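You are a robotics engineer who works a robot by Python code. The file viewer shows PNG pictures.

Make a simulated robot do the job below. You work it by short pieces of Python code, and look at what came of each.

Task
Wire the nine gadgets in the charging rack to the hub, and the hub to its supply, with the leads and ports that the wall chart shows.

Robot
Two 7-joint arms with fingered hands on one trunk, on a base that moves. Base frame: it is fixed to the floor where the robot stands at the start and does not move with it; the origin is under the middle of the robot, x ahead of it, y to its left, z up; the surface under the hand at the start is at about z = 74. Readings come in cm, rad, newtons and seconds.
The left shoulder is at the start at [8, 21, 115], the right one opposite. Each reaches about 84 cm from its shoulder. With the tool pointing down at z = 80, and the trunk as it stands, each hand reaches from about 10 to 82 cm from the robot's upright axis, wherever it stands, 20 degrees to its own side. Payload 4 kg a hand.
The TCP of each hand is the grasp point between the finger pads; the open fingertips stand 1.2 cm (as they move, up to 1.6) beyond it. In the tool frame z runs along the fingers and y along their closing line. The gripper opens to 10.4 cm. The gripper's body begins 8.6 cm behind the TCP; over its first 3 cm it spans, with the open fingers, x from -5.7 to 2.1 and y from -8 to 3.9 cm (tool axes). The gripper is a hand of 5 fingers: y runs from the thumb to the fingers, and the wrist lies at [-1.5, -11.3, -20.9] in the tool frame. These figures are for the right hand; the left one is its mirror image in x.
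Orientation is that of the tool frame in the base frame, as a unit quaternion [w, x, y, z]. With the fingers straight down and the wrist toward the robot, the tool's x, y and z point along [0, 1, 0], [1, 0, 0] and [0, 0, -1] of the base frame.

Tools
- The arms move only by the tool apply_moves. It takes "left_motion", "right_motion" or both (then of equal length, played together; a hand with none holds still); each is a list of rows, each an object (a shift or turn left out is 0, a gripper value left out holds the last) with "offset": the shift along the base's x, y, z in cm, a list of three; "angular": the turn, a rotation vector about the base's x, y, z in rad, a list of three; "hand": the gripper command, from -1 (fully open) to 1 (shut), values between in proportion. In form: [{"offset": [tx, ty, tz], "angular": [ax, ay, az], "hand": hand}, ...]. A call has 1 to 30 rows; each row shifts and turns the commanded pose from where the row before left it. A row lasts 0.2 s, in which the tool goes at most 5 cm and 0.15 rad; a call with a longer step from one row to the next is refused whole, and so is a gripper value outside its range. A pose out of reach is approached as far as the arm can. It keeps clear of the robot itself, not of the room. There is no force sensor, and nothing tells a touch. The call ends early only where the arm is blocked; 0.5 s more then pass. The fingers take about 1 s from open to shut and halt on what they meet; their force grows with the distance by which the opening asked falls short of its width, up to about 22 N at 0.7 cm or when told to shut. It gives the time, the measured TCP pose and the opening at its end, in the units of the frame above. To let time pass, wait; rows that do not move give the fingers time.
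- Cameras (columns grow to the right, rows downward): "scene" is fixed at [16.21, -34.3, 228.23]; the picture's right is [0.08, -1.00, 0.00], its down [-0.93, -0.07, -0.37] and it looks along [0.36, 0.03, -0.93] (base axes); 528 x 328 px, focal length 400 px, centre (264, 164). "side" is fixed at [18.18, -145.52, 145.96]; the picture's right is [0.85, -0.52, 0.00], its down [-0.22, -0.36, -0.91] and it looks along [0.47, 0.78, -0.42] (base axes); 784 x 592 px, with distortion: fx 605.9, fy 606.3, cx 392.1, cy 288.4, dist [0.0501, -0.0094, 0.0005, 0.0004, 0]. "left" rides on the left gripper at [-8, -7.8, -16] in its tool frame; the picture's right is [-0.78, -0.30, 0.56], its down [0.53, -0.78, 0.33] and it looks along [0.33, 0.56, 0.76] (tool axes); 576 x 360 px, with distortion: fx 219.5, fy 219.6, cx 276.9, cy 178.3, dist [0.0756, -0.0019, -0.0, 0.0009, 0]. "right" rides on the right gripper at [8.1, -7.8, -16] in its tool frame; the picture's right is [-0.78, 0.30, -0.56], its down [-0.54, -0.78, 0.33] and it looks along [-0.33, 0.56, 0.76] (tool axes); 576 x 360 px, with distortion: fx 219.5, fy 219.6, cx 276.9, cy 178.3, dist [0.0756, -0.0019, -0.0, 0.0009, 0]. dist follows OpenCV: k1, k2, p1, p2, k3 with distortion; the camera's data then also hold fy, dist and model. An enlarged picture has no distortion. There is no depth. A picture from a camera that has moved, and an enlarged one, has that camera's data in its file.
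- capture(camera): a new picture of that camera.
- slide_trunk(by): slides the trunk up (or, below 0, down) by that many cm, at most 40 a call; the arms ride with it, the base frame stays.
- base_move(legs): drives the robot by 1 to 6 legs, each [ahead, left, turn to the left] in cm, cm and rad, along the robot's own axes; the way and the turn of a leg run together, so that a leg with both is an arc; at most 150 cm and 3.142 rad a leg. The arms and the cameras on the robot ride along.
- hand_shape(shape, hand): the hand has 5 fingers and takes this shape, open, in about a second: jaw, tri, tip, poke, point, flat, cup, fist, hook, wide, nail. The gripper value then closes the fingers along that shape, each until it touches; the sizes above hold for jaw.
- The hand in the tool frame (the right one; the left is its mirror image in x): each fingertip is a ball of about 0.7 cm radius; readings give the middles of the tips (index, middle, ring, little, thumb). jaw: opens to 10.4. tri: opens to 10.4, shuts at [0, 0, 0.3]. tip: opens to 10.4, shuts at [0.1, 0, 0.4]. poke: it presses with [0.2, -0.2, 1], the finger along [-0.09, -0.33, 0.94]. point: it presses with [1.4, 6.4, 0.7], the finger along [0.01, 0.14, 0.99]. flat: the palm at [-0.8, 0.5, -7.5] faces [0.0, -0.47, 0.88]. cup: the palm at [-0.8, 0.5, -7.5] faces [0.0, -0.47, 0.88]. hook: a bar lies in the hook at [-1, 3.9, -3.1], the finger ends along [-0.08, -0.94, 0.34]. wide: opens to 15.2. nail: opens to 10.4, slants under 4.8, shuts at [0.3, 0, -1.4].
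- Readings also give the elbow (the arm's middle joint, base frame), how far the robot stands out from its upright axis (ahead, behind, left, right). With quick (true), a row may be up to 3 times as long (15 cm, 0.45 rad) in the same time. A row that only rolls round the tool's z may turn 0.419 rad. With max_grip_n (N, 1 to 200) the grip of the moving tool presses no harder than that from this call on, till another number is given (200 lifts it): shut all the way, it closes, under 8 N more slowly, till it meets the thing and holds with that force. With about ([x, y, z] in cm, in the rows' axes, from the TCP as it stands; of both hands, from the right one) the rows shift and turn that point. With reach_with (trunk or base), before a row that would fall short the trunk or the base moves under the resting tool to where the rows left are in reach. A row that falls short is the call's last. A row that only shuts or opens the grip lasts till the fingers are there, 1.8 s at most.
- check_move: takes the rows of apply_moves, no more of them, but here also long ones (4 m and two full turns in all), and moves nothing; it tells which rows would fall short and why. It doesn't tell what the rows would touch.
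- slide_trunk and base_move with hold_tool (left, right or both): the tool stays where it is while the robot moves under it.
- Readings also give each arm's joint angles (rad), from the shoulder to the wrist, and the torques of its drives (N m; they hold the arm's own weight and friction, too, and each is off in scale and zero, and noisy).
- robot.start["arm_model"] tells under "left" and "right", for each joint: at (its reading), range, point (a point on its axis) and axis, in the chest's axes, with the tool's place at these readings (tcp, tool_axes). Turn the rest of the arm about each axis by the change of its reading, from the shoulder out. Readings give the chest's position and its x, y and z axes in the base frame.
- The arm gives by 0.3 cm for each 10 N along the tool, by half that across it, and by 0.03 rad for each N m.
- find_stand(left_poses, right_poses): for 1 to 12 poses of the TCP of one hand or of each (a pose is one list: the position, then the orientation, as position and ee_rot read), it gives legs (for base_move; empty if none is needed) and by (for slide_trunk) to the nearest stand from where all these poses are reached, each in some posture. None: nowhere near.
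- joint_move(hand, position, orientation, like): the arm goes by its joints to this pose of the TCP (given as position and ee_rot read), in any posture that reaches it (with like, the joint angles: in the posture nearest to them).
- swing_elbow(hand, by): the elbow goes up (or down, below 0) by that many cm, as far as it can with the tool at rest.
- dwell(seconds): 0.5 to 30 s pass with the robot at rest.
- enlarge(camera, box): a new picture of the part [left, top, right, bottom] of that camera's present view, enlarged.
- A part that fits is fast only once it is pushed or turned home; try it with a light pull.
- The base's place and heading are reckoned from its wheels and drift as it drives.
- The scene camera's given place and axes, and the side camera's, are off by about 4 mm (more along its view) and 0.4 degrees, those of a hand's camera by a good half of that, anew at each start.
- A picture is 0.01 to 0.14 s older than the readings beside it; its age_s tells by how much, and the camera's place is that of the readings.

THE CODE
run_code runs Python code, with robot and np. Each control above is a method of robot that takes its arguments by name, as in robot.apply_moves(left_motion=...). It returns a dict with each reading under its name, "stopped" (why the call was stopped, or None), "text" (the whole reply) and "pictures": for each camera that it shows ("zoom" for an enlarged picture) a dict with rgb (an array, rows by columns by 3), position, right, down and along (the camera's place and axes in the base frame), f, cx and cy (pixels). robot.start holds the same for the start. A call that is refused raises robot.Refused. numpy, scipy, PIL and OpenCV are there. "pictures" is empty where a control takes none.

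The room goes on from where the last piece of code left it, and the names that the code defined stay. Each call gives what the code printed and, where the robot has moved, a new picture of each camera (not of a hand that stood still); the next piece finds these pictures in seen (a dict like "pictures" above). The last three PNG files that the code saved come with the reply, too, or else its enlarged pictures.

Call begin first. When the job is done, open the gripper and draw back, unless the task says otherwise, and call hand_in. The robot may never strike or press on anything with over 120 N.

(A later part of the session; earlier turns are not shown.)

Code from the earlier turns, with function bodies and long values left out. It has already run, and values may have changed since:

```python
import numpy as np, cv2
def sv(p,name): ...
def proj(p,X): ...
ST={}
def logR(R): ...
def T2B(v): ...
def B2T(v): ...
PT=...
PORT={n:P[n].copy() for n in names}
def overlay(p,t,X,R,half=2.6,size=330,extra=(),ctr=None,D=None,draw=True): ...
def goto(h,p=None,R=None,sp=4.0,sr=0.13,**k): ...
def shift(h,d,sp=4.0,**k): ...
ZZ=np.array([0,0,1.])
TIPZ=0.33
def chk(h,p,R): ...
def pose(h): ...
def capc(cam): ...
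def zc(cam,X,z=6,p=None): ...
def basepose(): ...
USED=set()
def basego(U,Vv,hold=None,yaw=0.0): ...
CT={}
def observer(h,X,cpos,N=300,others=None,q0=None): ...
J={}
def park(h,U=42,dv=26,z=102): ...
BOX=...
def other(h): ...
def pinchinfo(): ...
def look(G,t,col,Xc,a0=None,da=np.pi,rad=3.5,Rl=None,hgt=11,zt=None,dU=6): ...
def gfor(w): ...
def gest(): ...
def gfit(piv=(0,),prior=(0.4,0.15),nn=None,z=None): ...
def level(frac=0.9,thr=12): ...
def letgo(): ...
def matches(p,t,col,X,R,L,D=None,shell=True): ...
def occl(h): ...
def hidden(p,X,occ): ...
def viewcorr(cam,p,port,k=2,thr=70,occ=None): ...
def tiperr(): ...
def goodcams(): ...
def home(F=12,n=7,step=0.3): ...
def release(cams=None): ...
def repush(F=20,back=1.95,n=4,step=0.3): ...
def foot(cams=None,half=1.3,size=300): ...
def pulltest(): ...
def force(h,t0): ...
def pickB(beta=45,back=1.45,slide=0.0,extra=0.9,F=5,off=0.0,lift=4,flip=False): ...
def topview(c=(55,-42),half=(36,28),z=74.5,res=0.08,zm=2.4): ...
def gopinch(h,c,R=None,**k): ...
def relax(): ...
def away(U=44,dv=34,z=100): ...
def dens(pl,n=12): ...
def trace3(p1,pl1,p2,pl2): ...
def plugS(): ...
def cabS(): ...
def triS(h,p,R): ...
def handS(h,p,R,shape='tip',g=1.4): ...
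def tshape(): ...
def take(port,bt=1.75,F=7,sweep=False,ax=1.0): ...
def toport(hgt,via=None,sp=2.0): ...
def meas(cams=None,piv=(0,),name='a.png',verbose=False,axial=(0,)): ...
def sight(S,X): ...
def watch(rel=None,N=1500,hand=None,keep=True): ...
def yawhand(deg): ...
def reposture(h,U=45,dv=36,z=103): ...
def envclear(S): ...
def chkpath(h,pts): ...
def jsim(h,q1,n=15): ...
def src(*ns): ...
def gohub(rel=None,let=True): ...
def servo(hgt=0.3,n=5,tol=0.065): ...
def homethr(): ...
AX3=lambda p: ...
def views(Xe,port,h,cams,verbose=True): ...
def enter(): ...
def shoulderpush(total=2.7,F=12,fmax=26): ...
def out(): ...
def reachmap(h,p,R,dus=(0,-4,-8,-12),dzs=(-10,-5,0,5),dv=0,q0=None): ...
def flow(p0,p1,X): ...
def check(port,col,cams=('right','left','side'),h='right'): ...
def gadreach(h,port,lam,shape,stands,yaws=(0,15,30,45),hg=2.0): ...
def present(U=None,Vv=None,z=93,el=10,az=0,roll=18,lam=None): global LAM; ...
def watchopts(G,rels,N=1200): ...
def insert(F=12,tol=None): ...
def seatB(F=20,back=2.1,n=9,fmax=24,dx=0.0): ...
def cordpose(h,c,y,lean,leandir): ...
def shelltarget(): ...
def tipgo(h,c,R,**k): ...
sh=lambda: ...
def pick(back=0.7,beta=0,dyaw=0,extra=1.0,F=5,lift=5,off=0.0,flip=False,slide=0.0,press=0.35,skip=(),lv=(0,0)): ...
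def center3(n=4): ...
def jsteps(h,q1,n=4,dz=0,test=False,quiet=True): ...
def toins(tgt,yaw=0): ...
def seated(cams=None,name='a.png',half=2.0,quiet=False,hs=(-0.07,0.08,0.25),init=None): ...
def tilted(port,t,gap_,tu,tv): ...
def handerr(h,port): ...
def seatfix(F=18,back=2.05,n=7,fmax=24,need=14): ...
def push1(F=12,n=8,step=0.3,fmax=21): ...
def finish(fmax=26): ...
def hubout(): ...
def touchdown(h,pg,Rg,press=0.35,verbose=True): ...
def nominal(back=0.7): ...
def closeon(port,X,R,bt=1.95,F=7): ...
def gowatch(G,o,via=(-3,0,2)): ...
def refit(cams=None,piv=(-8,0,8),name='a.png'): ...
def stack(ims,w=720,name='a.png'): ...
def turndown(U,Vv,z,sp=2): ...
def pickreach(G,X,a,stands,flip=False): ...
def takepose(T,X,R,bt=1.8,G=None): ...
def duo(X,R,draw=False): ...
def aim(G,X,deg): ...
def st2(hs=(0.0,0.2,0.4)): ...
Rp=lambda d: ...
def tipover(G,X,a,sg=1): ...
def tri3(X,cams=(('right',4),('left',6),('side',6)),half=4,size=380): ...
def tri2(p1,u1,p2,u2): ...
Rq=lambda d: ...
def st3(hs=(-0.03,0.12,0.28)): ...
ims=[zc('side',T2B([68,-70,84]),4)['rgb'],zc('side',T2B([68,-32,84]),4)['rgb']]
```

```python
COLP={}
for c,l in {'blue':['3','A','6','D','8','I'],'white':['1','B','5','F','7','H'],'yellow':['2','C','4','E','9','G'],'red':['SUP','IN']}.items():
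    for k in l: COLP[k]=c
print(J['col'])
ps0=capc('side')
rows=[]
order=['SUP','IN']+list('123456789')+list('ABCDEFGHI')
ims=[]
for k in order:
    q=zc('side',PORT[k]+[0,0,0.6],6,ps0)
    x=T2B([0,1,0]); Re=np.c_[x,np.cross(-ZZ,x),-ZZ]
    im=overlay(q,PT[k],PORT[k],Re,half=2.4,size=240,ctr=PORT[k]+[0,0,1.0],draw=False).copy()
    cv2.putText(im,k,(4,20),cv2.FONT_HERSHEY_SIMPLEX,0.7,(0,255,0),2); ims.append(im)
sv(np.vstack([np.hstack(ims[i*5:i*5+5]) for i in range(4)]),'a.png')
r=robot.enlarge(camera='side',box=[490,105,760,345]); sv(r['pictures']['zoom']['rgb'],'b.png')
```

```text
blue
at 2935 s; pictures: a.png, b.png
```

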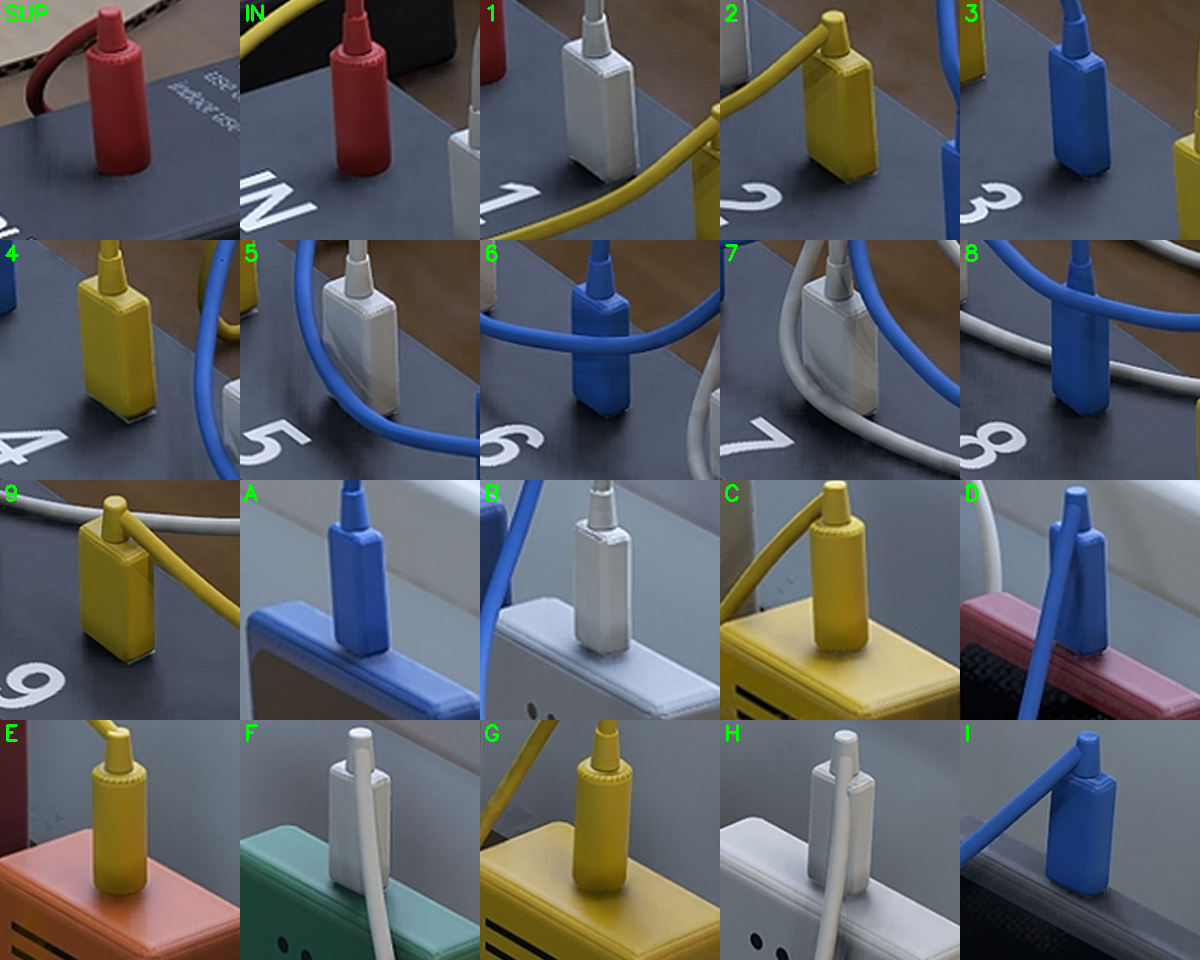

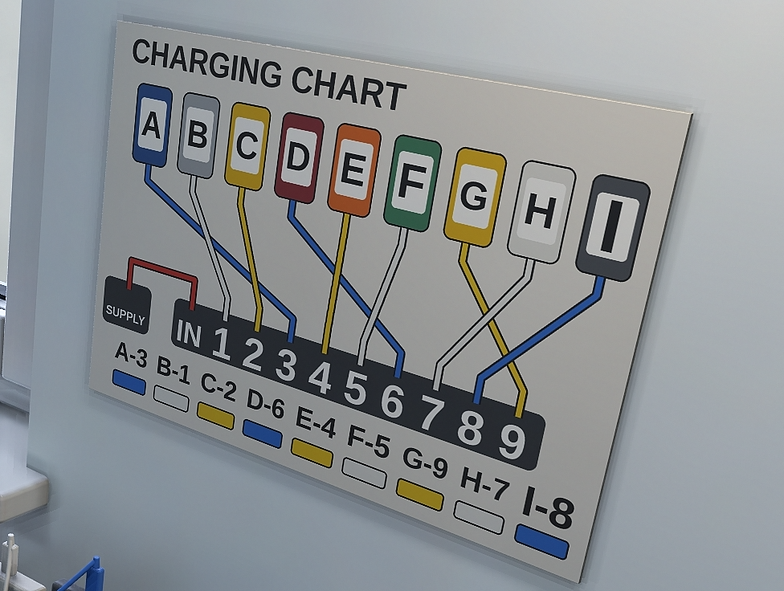

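```python
ims=[]
for k in order:
    try:
        ims.append(check(k,COLP[k],cams=('side','scene')))
    except Exception as e:
        print(k,'err',e); ims.append(None)
sv(np.vstack([np.hstack([ims[i] for i in (2,3)]),np.hstack([ims[i] for i in (5,6)]),np.hstack([ims[i] for i in (8,10)])]),'a.png')
```

```text
SUP seated: gap -0.07 [64. 33.] tip-port [-0.    0.01 -0.99] tilt(U,V) [-0.6 -0.9] yaw 
IN seated: gap -0.07 [62. 28.] tip-port [-0.02  0.01 -0.99] tilt(U,V) [-1.6  0.2] yaw 
1 seated: gap -0.03 [40. 31.] tip-port [ 0.06  0.04 -0.93] tilt(U,V) [1.2 2.1] yaw 1.5
2 seated: gap -0.02 [58. 32.] tip-port [-0.01 -0.   -0.92] tilt(U,V) [ 0.  -0.3] yaw -1.7
3 seated: gap -0.06 [61. 28.] tip-port [-0.01 -0.02 -0.71] tilt(U,V) [-0.4 -0.4] yaw 1.4
4 seated: gap 0.02 [65. 39.] tip-port [ 0.01  0.01 -0.88] tilt(U,V) [ 0.8 -0.9] yaw -0.5
5 seated: gap -0.05 [33. 26.] tip-port [ 0.01 -0.04 -0.95] tilt(U,V) [-0.5 -0.8] yaw 1.5
6 seated: gap -0.05 [53. 18.] tip-port [-0.03 -0.01 -0.7 ] tilt(U,V) [-1.6 -0.5] yaw 0.1
7 seated: gap -0.09 [40. 30.] tip-port [-0.07  0.   -0.99] tilt(U,V) [-2.1 -0.4] yaw 2.7
8 seated: gap -0.03 [49. 22.] tip-port [-0.01 -0.01 -0.68] tilt(U,V) [-0.9 -0.8] yaw -2.6
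9 seated: gap -0.01 [59. 41.] tip-port [ 0.01  0.04 -0.91] tilt(U,V) [1.4 0. ] yaw -2.3
A seated: gap -0.08 [63. 28.] tip-port [ 0.02  0.04 -0.73] tilt(U,V) [0.6 0.2] yaw -3.3
B seated: gap 0.02 [38. 22.] tip-port [-0.03  0.05 -0.63] tilt(U,V) [-2.  1.] yaw -6.6
C seated: gap -0.06 [55. 20.] tip-port [ 0.   -0.03 -0.98] tilt(U,V) [-2.4 -4.1] yaw 
D seated: gap -0.01 [54. 37.] tip-port [-0.03  0.02 -0.66] tilt(U,V) [0.2 0.3] yaw -3.4
E seated: gap -0.03 [42. 12.] tip-port [ 0.1   0.07 -0.95] tilt(U,V) [1.8 1.2] yaw 
F seated: gap -0.01 [44. 34.] tip-port [ 0.06  0.05 -0.66] tilt(U,V) [0.9 0.6] yaw 5.0
G seated: gap 0.02 [50.  5.] tip-port [-0.05 -0.04 -0.9 ] tilt(U,V) [-2.1 -0.9] yaw 
H seated: gap -0.0 [40. 26.] tip-port [-0.04 -0.01 -0.65] tilt(U,V) [-0.8 -0.1] yaw 4.9
I seated: gap -0.06 [57. 37.] tip-port [ 0.02  0.02 -0.71] tilt(U,V) [-0.2 -0.2] yaw 0.6
at 2935 s; pictures: a.png
```

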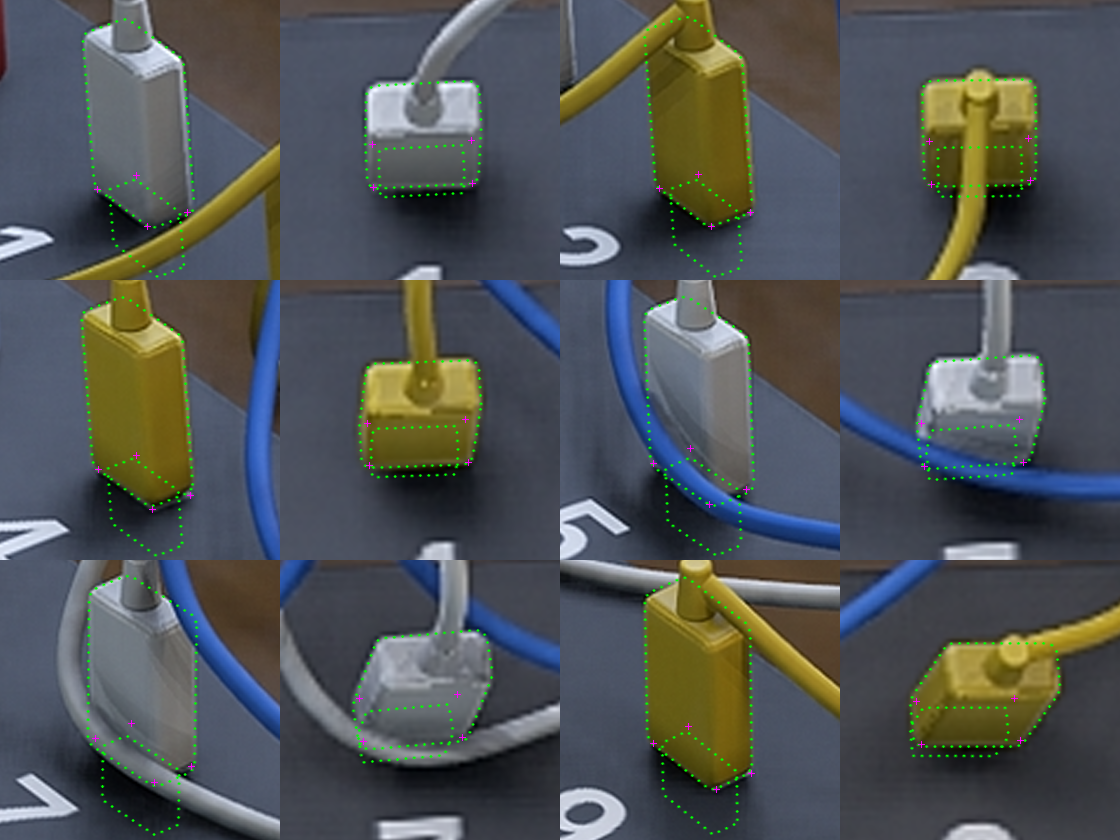

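```python
basego(-8,-30)
X=PORT['4']+[0,0,0.5]
for rel in ([-17,-8,6],[-20,-6,7],[-18,-14,8],[-22,0,8]):
    ob=observer('right',X,PORT['4']+T2B(rel),N=1500,q0=ST['right_joint angles'])
    print(rel,len(ob),[(round(o[0],2),B2T(o[1]).round(0).tolist(),B2T(o[1]+o[2]@CT['right'][0]-PORT['4']).round(0).tolist(),round(o[4],1)) for o in ob[:3]])
```

```text
base [ -7.51 -29.7   -0.02] None
[-17, -8, 6] 22 [(np.float64(0.46), [61.0, -53.0, 93.0], [-17.0, -9.0, 7.0], np.float64(2.1)), (np.float64(0.46), [57.0, -48.0, 94.0], [-19.0, -8.0, 8.0], np.float64(3.9)), (np.float64(0.45), [59.0, -52.0, 94.0], [-17.0, -10.0, 7.0], np.float64(2.9))]
[-20, -6, 7] 25 [(np.float64(0.51), [58.0, -55.0, 94.0], [-20.0, -7.0, 8.0], np.float64(3.2)), (np.float64(0.5), [58.0, -49.0, 96.0], [-19.0, -5.0, 9.0], np.float64(5.0)), (np.float64(0.48), [55.0, -58.0, 94.0], [-22.0, -6.0, 7.0], np.float64(3.1))]
[-18, -14, 8] 25 [(np.float64(0.51), [58.0, -55.0, 95.0], [-18.0, -15.0, 9.0], np.float64(4.3)), (np.float64(0.51), [56.0, -54.0, 96.0], [-18.0, -16.0, 9.0], np.float64(5.4)), (np.float64(0.5), [57.0, -58.0, 95.0], [-20.0, -14.0, 8.0], np.float64(4.5))]
[-22, 0, 8] 25 [(np.float64(0.54), [56.0, -53.0, 93.0], [-22.0, 1.0, 9.0], np.float64(2.5)), (np.float64(0.53), [56.0, -55.0, 94.0], [-22.0, -1.0, 9.0], np.float64(3.2)), (np.float64(0.53), [56.0, -53.0, 95.0], [-22.0, -2.0, 9.0], np.float64(4.5))]
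at 2939 s; pictures: scene, right, left, side
```

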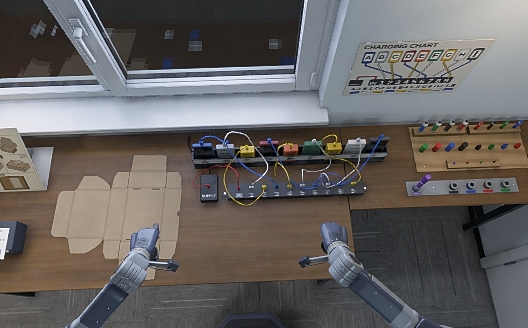

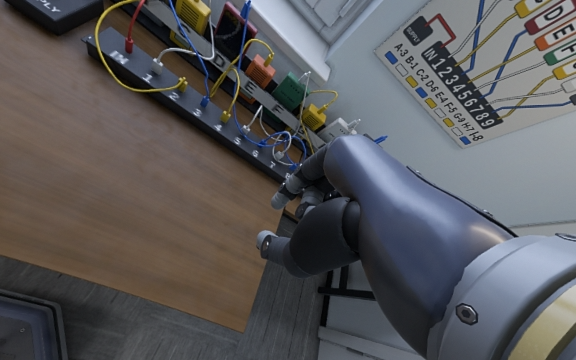

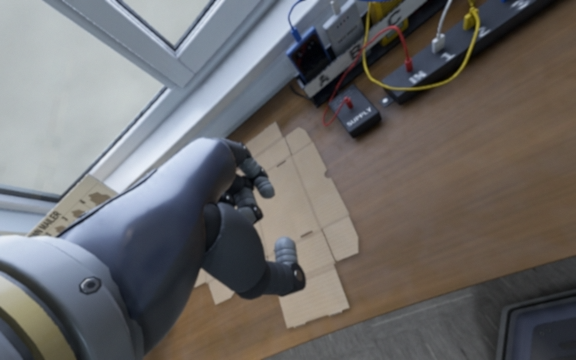

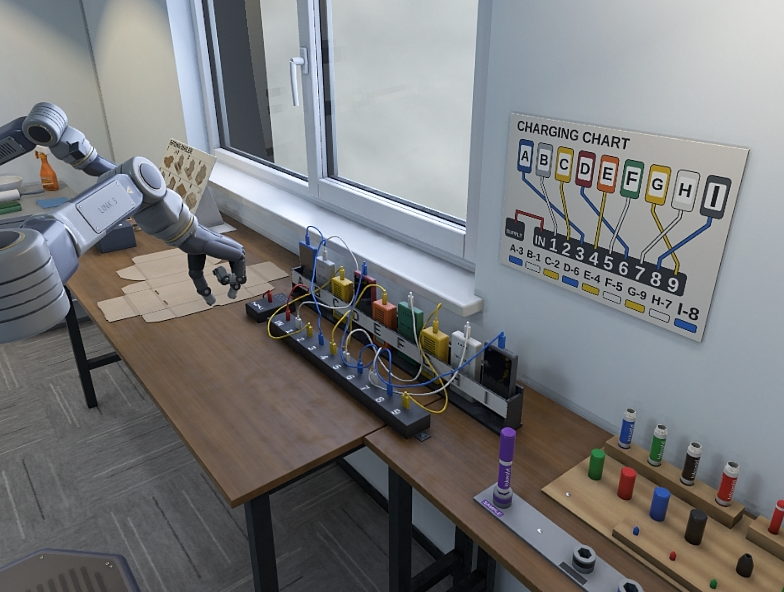

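```python
ob=[o for o in ob if o[4]>4]
done=False
for o in ob[:6]:
    pt=o[1]+T2B([-8,0,4])
    c=chk('right',pt,o[2])
    print(B2T(o[1]).round(0),c[:60], np.linalg.norm(logR(o[2]@pose('right')[1].T)))
    if c.startswith('every'):
        p0,R0=pose('right'); goto('right',pt,o[2]); done=True; break
if done:
    print(B2T(capc('right')['position']),B2T(ST['right_elbow']))
```

```text
[ 56. -53.  95.] every row is in reach 1.6895847280011036
[ 30.6  -50.47  90.44] [ 11.29 -77.4  116.  ]
at 2942 s; pictures: scene, right, side
```

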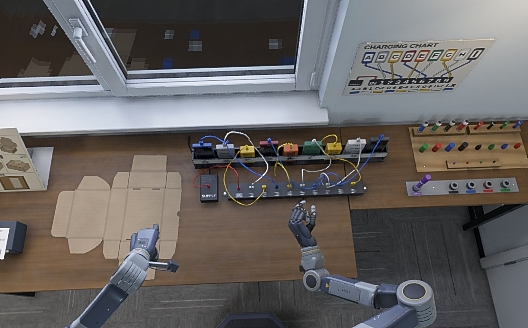

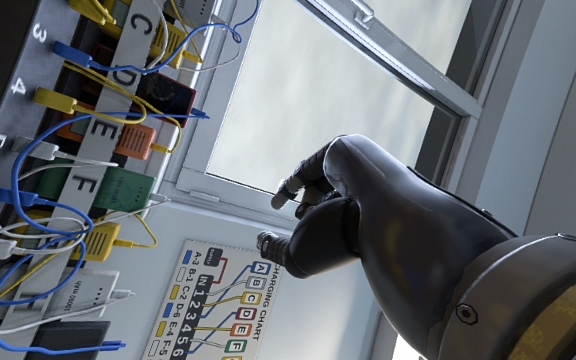

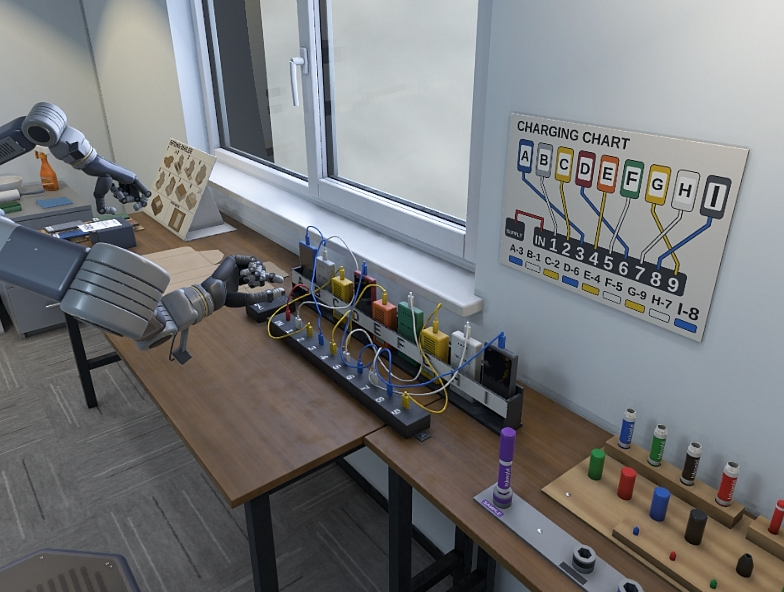

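```python
shift('right',T2B([6,0,-8]),sp=2.5); robot.dwell(seconds=0.5)
def lowlook(ks,cam='right',half=1.5,size=300):
    p=capc(cam); ims=[]
    for k in ks:
        uv=proj(p,PORT[k])
        if not(5<uv[0]<571 and 5<uv[1]<355): print(k,'out',uv); continue
        q=zc(cam,PORT[k]+[0,0,0.6],6,p); x=T2B([0,1,0]); Re=np.c_[x,np.cross(-ZZ,x),-ZZ]
        im=overlay(q,PT[k],PORT[k],Re,half=half,size=size,ctr=PORT[k]+[0,0,0.6],draw=False).copy()
        cv2.putText(im,k,(4,20),cv2.FONT_HERSHEY_SIMPLEX,0.7,(0,255,0),2); ims.append(im)
    return ims
print(B2T(capc('right')['position']),B2T(pose('right')[0]))
L1=lowlook(['2','3','4','5','6','7','8','9'],half=2.0)
sv(np.vstack([np.hstack((L1+[L1[0]*0]*8)[i*4:i*4+4]) for i in range(2)]),'a.png')
```

```text
[ 37.04 -50.51  82.5 ] [ 54.31 -53.1   90.94]
9 out [ -1.62 413.89]
at 2944 s; pictures: scene, right, side, a.png
```

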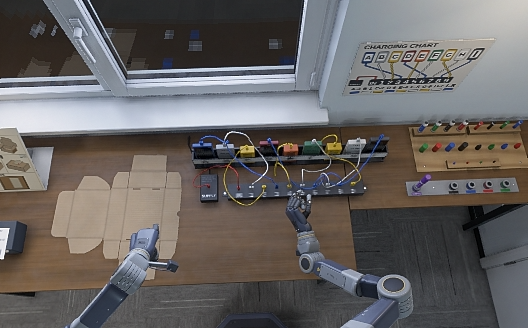

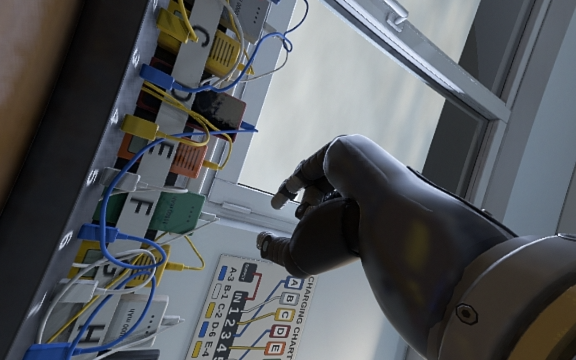

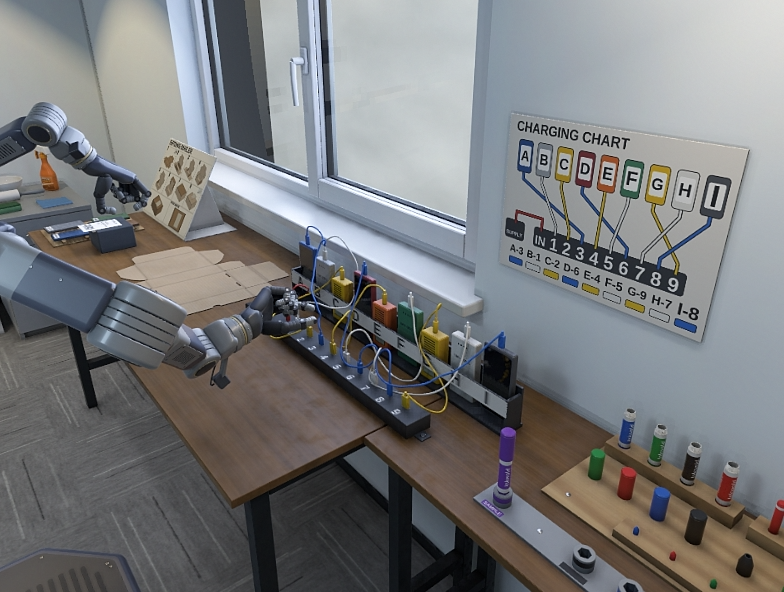

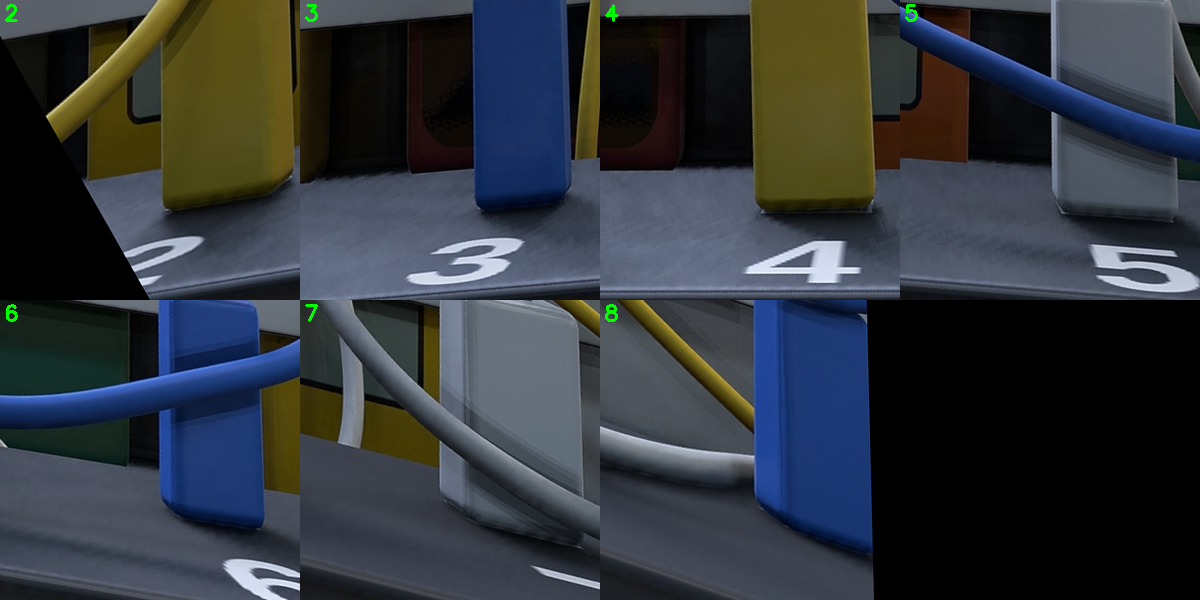

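```python
p=capc('right'); ims=[]
for k in ['2','4','5']:
    ctr=PORT[k]+T2B([0,-0.75,-0.05]); q=zc('right',ctr,6,p); x=T2B([0,1,0]); Re=np.c_[x,np.cross(-ZZ,x),-ZZ]
    im=overlay(q,PT[k],PORT[k],Re,half=1.3,size=520,ctr=ctr,draw=False)[130:390]; im=np.clip((im/255.)**0.7*255*1.15,0,255).astype(np.uint8).copy()
    cv2.putText(im,k,(4,20),cv2.FONT_HERSHEY_SIMPLEX,0.7,(0,255,0),2); ims.append(im)
sv(np.vstack(ims),'a.png')
```

```text
at 2944 s; pictures: a.png
```

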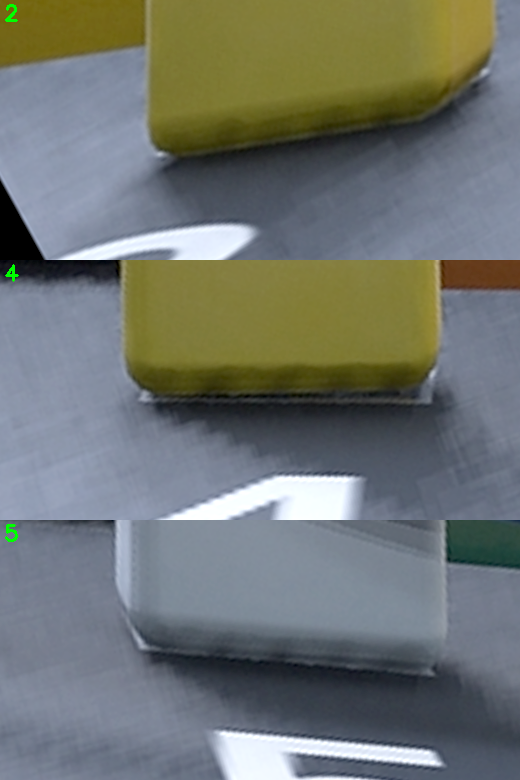

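```python
def feet(ks,off=(0,-0.75,-0.05),half=1.5,size=400):
    robot.dwell(seconds=0.5); p=capc('right'); ims=[]
    for k in ks:
        ctr=PORT[k]+T2B(list(off)); uv=proj(p,ctr)
        if not(5<uv[0]<571 and 5<uv[1]<355): print(k,'out',uv); continue
        q=zc('right',ctr,6,p); x=T2B([0,1,0]); Re=np.c_[x,np.cross(-ZZ,x),-ZZ]
        im=overlay(q,PT[k],PORT[k],Re,half=half,size=size,ctr=ctr,draw=False)[size//5:size*4//5]; im=np.clip((im/255.)**0.7*255*1.15,0,255).astype(np.uint8).copy()
        cv2.putText(im,k,(4,20),cv2.FONT_HERSHEY_SIMPLEX,0.7,(0,255,0),2); ims.append(im)
    return ims
def grid(ims,n=3,name='a.png'):
    ims=list(ims)+[ims[0]*0]*((-len(ims))%n); sv(np.vstack([np.hstack(ims[i:i+n]) for i in range(0,len(ims),n)]),name)
F=feet(['3','6'])
shift('right',T2B([-1,-15,0]),sp=3); F+=feet(['7','8','9'])
print(B2T(pose('right')[0]))
shift('right',T2B([0,33,0]),sp=3); F+=feet(['IN','1','2'])
print(B2T(pose('right')[0]))
grid(F)
```

```text
[ 52.72 -68.1   90.88]
[ 52.64 -35.06  90.6 ]
at 2950 s; pictures: scene, right, side, a.png
```

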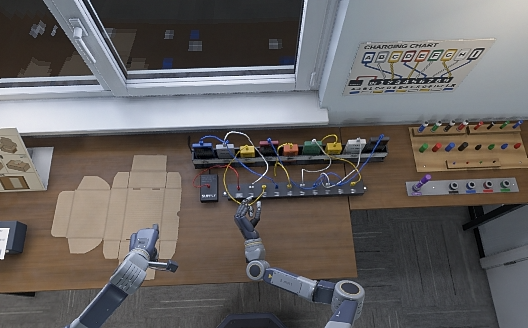

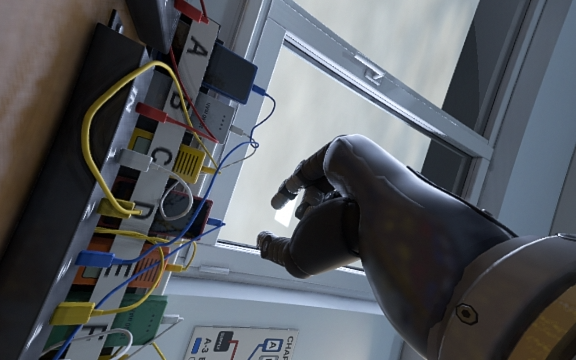

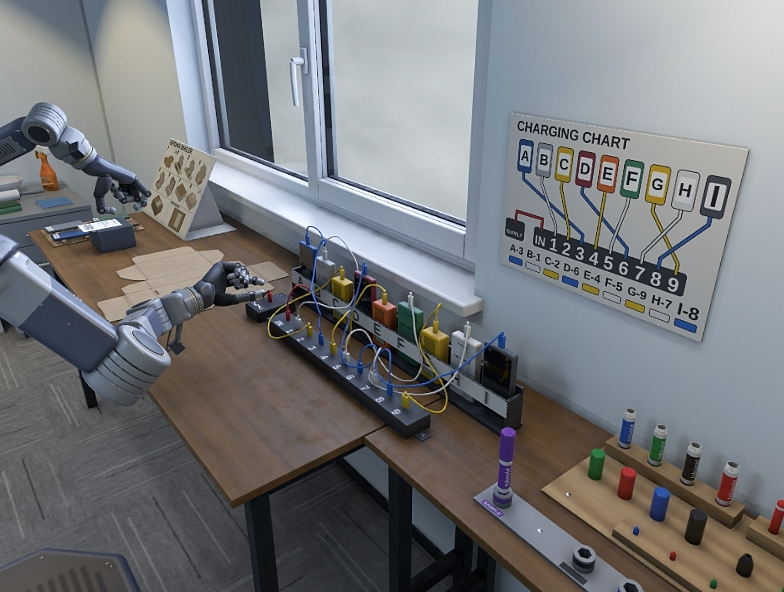

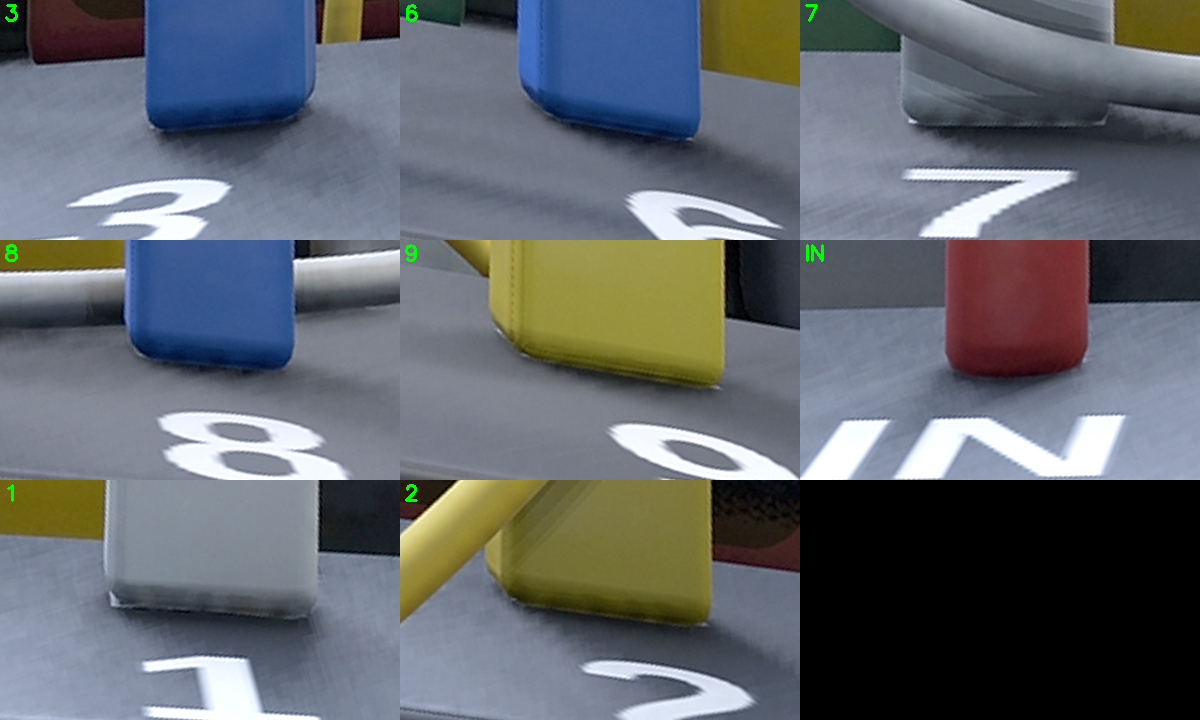

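```python
F=feet(['1'],half=1.1)
shift('right',T2B([0,11,0]),sp=3); F+=feet(['SUP'])
print(B2T(pose('right')[0]),B2T(pose('left')[0]))
shift('right',T2B([0,0,12]),sp=3); shift('right',T2B([7,0,0]),sp=3)
print(B2T(pose('right')[0]),B2T(capc('right')['position']))
F+=feet(['A','B'],off=(0,-0.9,-0.05),half=1.6)
shift('right',T2B([0,-15,0]),sp=3); F+=feet(['C','D','E'],off=(0,-0.9,-0.05),half=1.6)
grid(F)
```

```text
[ 52.8  -24.01  90.71] [ 36.13  -4.48 102.89]
[ 60.04 -24.04 103.18] [ 43.02 -21.34  94.55]
at 2958 s; pictures: scene, right, side, a.png
```

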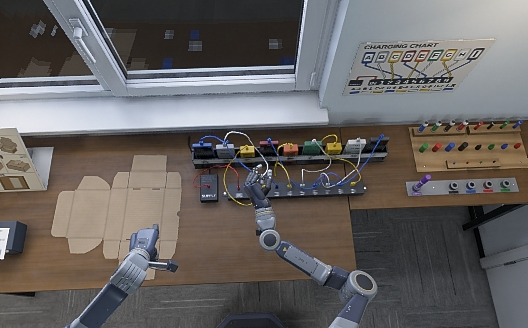

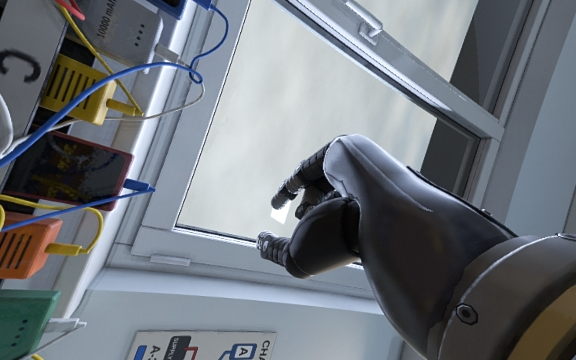

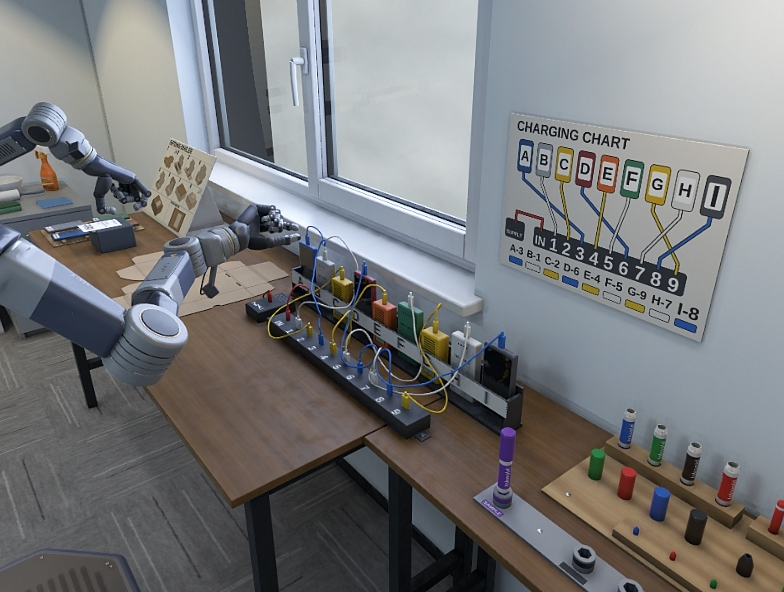

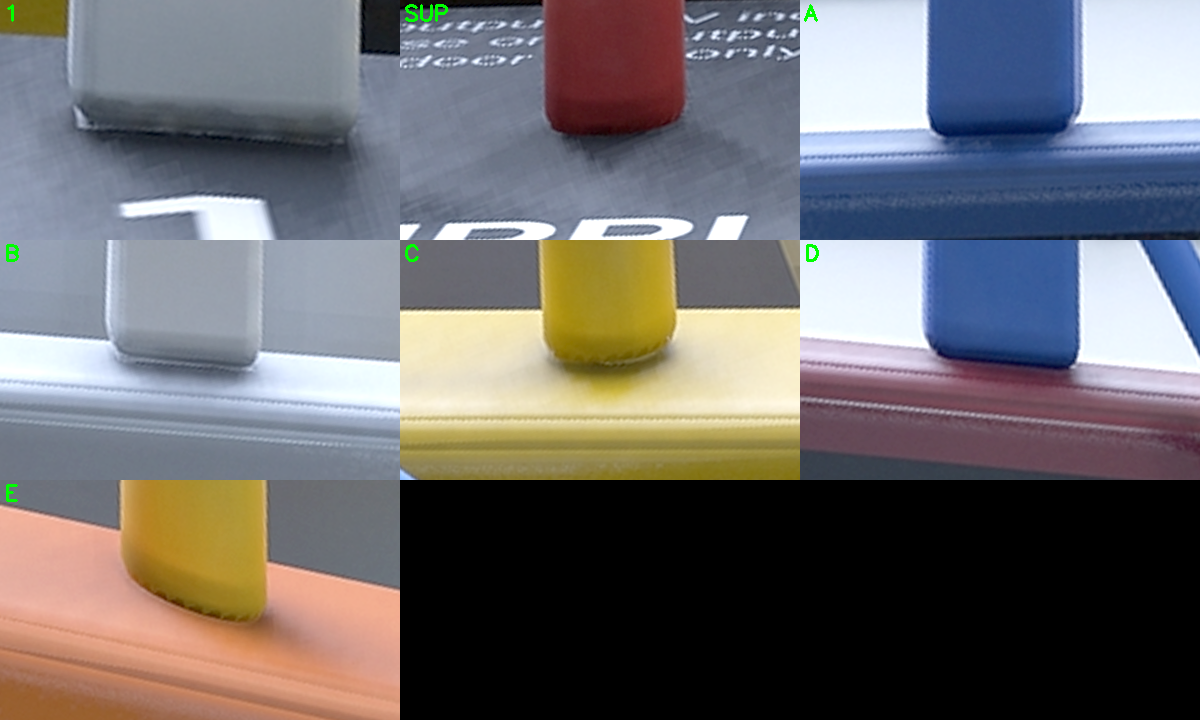

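```python
shift('right',T2B([0,-18,0]),sp=3); F=feet(['E','F','G'],off=(0,-0.9,-0.05),half=1.6)
shift('right',T2B([-1,-17,0]),sp=3); F+=feet(['G','H','I'],off=(0,-0.9,-0.05),half=1.6)
print(B2T(pose('right')[0]))
grid(F)
```

```text
[ 58.85 -73.93 102.81]
at 2963 s; pictures: scene, right, side, a.png
```

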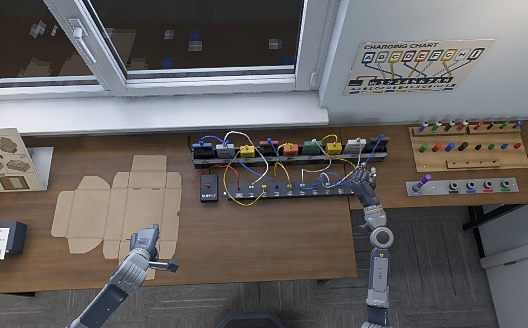

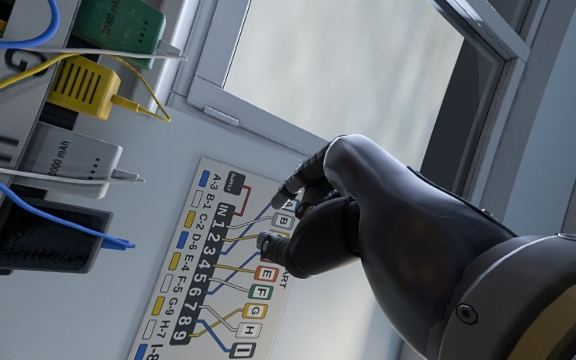

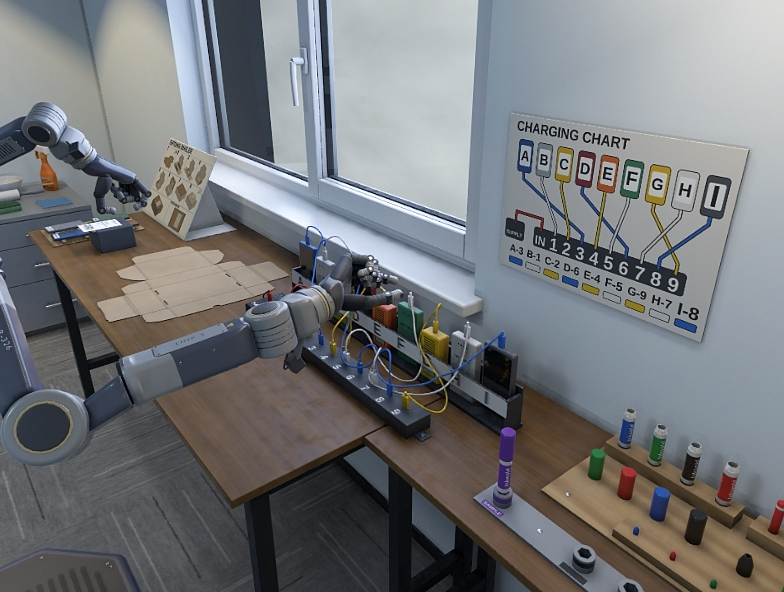

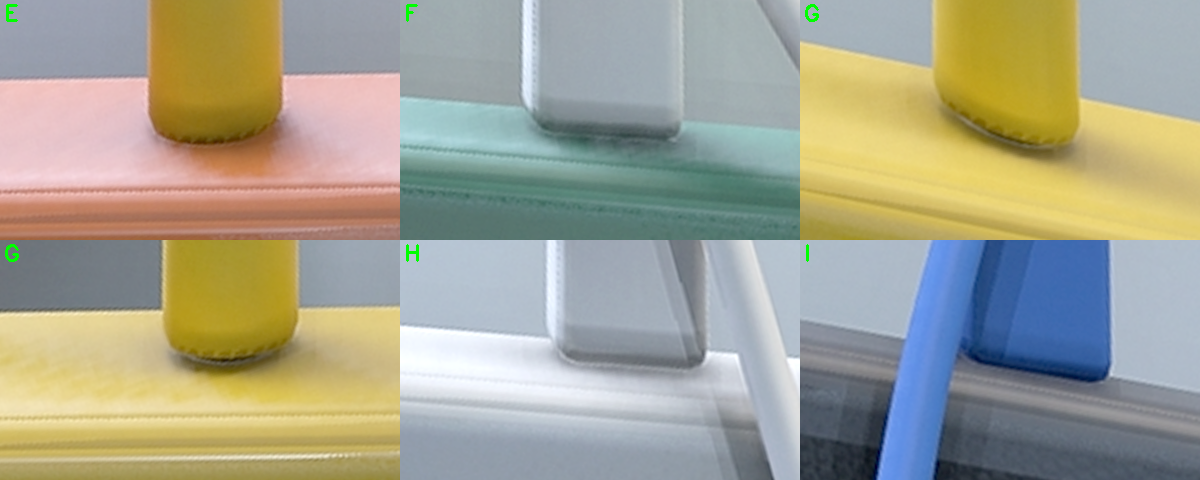

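```python
import types
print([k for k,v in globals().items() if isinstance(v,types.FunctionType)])
print([k for k in J]); print(J['cams'], TIPZ)
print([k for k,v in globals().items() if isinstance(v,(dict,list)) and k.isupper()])
```

```text
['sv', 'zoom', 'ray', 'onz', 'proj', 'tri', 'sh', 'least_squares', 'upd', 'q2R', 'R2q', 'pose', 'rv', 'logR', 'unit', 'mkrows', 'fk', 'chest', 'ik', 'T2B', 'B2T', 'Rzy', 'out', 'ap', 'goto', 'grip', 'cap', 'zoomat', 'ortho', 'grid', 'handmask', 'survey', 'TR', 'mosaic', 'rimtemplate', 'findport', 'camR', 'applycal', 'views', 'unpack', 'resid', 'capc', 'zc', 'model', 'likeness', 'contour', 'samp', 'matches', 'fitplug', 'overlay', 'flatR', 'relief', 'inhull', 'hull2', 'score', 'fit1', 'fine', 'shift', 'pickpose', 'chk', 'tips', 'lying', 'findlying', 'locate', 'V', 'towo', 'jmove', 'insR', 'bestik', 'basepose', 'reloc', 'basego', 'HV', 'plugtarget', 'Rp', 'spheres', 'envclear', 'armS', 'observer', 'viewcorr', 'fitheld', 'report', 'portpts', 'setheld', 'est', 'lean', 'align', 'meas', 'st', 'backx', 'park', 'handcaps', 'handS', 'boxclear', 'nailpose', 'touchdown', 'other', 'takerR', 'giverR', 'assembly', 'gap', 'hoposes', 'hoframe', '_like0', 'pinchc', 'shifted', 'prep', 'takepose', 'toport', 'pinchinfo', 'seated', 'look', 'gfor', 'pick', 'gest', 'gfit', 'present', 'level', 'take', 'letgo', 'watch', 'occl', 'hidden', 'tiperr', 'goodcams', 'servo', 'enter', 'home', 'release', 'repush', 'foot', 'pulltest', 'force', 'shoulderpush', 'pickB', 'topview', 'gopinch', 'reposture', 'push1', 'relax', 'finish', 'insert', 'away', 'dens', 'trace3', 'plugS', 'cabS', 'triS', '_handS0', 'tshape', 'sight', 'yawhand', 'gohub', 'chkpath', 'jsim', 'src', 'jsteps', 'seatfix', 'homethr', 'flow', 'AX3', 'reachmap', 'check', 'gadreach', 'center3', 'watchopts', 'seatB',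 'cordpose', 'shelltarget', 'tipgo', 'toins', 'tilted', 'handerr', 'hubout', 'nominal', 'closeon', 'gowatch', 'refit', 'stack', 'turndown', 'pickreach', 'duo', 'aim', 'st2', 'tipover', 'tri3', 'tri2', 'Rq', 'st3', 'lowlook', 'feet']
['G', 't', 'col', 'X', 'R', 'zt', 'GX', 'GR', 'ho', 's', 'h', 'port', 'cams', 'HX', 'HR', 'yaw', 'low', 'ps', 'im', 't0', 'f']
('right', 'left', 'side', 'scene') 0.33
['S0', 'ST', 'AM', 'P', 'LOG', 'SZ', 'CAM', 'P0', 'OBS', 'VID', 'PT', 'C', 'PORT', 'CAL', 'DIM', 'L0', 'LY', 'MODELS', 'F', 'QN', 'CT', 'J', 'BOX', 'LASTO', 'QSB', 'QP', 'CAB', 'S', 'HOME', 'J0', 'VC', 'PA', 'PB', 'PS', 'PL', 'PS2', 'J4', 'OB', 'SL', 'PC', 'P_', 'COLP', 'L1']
at 2963 s; pictures: none, as the robot has not moved
```

```python
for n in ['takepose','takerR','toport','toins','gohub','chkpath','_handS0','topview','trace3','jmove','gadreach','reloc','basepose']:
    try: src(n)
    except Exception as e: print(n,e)
print({k:(np.round(v[0],1).tolist(),np.round(v[1],1).tolist()) for k,v in BOX.items()})
shift('right',T2B([-12,8,0]),sp=3)
r=robot.enlarge(camera='scene',box=[185,120,295,215]); sv(r['pictures']['zoom']['rgb'],'a.png')
r=robot.enlarge(camera='scene',box=[265,120,395,210]); sv(r['pictures']['zoom']['rgb'],'b.png')
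```

```text
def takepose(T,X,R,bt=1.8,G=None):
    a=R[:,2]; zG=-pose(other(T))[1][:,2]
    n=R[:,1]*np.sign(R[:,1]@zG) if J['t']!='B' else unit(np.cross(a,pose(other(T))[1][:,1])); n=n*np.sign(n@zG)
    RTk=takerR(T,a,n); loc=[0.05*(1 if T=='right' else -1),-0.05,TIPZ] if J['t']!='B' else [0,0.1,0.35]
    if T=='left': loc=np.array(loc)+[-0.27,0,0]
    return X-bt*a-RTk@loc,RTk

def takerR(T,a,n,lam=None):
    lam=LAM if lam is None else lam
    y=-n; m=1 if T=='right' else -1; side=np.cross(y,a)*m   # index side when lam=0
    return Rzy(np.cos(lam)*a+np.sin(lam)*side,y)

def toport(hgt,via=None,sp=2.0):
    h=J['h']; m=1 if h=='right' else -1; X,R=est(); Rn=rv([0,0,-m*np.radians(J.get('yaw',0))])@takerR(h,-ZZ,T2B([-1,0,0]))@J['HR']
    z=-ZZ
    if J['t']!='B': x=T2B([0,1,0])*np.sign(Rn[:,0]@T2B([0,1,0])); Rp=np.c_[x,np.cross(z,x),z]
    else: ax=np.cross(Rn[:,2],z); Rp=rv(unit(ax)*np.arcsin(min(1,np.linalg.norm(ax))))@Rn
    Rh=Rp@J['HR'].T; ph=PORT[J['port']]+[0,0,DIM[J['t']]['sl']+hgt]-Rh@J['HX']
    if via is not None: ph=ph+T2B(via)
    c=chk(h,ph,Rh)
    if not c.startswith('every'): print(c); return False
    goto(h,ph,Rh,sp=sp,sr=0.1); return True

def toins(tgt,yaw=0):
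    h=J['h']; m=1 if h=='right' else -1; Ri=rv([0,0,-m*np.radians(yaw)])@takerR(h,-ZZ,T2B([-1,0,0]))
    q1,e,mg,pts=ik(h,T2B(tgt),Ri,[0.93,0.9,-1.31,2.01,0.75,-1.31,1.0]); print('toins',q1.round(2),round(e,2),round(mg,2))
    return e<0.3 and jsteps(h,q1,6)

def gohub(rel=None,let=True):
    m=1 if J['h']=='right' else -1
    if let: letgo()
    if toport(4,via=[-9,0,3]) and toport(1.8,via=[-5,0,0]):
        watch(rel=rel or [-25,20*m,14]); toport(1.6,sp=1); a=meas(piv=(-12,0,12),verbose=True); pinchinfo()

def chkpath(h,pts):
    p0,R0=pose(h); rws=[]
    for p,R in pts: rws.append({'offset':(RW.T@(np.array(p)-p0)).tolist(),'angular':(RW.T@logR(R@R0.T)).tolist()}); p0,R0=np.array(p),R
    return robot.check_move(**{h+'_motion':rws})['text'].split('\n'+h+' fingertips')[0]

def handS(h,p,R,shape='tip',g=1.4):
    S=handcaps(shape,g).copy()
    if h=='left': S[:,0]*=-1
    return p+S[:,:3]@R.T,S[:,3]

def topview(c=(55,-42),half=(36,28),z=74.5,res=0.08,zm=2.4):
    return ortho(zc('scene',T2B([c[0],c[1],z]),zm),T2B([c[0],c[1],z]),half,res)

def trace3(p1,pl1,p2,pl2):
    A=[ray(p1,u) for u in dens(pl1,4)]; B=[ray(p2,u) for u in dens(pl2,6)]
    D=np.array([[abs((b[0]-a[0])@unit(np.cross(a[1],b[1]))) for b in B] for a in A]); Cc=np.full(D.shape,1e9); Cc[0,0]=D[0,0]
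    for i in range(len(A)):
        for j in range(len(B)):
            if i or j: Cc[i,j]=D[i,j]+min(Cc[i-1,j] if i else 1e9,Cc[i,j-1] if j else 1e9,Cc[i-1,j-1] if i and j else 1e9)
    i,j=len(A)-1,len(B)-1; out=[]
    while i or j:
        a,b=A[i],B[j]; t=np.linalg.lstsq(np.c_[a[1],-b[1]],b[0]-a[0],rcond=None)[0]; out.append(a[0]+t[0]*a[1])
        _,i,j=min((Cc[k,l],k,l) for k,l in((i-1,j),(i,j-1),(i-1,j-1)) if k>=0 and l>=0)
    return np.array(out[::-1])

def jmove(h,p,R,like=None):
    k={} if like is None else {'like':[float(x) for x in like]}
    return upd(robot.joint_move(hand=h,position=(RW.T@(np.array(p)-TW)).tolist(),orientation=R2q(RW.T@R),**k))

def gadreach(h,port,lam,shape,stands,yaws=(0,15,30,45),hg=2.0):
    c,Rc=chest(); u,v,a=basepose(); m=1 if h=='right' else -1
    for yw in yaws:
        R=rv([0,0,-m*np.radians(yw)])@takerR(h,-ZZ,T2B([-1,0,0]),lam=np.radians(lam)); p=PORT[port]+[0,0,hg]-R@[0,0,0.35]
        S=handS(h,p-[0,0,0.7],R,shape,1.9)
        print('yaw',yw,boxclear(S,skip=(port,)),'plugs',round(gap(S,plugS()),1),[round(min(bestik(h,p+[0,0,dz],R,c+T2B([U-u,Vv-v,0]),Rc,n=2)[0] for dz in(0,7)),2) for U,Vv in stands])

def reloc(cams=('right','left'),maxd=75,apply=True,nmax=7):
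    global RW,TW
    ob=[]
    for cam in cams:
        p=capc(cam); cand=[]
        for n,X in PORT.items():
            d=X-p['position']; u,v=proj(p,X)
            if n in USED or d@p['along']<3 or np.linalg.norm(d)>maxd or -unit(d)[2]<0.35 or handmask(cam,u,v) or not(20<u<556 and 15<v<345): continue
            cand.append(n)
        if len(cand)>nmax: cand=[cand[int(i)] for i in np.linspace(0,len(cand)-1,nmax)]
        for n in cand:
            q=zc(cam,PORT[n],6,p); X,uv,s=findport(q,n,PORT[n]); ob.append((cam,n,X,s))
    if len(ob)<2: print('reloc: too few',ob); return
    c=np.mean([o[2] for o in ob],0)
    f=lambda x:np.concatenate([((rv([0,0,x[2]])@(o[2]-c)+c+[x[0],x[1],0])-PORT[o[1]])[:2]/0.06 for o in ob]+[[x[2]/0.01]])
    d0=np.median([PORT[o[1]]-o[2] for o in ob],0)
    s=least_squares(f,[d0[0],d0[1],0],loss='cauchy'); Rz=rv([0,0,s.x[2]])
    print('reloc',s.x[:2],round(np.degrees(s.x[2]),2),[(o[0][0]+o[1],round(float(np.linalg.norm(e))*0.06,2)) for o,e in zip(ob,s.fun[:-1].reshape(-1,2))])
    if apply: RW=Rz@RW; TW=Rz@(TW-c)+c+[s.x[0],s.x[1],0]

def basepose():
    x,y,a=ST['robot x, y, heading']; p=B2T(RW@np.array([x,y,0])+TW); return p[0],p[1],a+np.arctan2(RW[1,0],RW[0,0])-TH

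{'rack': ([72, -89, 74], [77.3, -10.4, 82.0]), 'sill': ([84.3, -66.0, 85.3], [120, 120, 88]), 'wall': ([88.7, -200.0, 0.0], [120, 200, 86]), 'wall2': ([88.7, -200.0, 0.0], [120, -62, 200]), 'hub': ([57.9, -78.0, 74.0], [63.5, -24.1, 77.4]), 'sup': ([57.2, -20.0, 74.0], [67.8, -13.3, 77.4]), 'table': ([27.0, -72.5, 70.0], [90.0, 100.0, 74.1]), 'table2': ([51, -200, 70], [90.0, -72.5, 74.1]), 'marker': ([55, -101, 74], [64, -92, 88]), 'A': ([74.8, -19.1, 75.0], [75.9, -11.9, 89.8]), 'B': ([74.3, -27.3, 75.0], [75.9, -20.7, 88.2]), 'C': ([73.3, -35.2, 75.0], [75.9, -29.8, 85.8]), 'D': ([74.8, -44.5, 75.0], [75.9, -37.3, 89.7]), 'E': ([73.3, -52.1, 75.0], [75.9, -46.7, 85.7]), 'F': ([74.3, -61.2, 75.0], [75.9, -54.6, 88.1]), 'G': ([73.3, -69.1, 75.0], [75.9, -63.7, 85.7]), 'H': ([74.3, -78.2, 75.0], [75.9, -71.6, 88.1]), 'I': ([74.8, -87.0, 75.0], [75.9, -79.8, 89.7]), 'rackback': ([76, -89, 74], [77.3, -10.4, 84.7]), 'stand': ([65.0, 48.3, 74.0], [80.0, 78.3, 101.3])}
at 2965 s; pictures: scene, right, side, a.png, b.png
```

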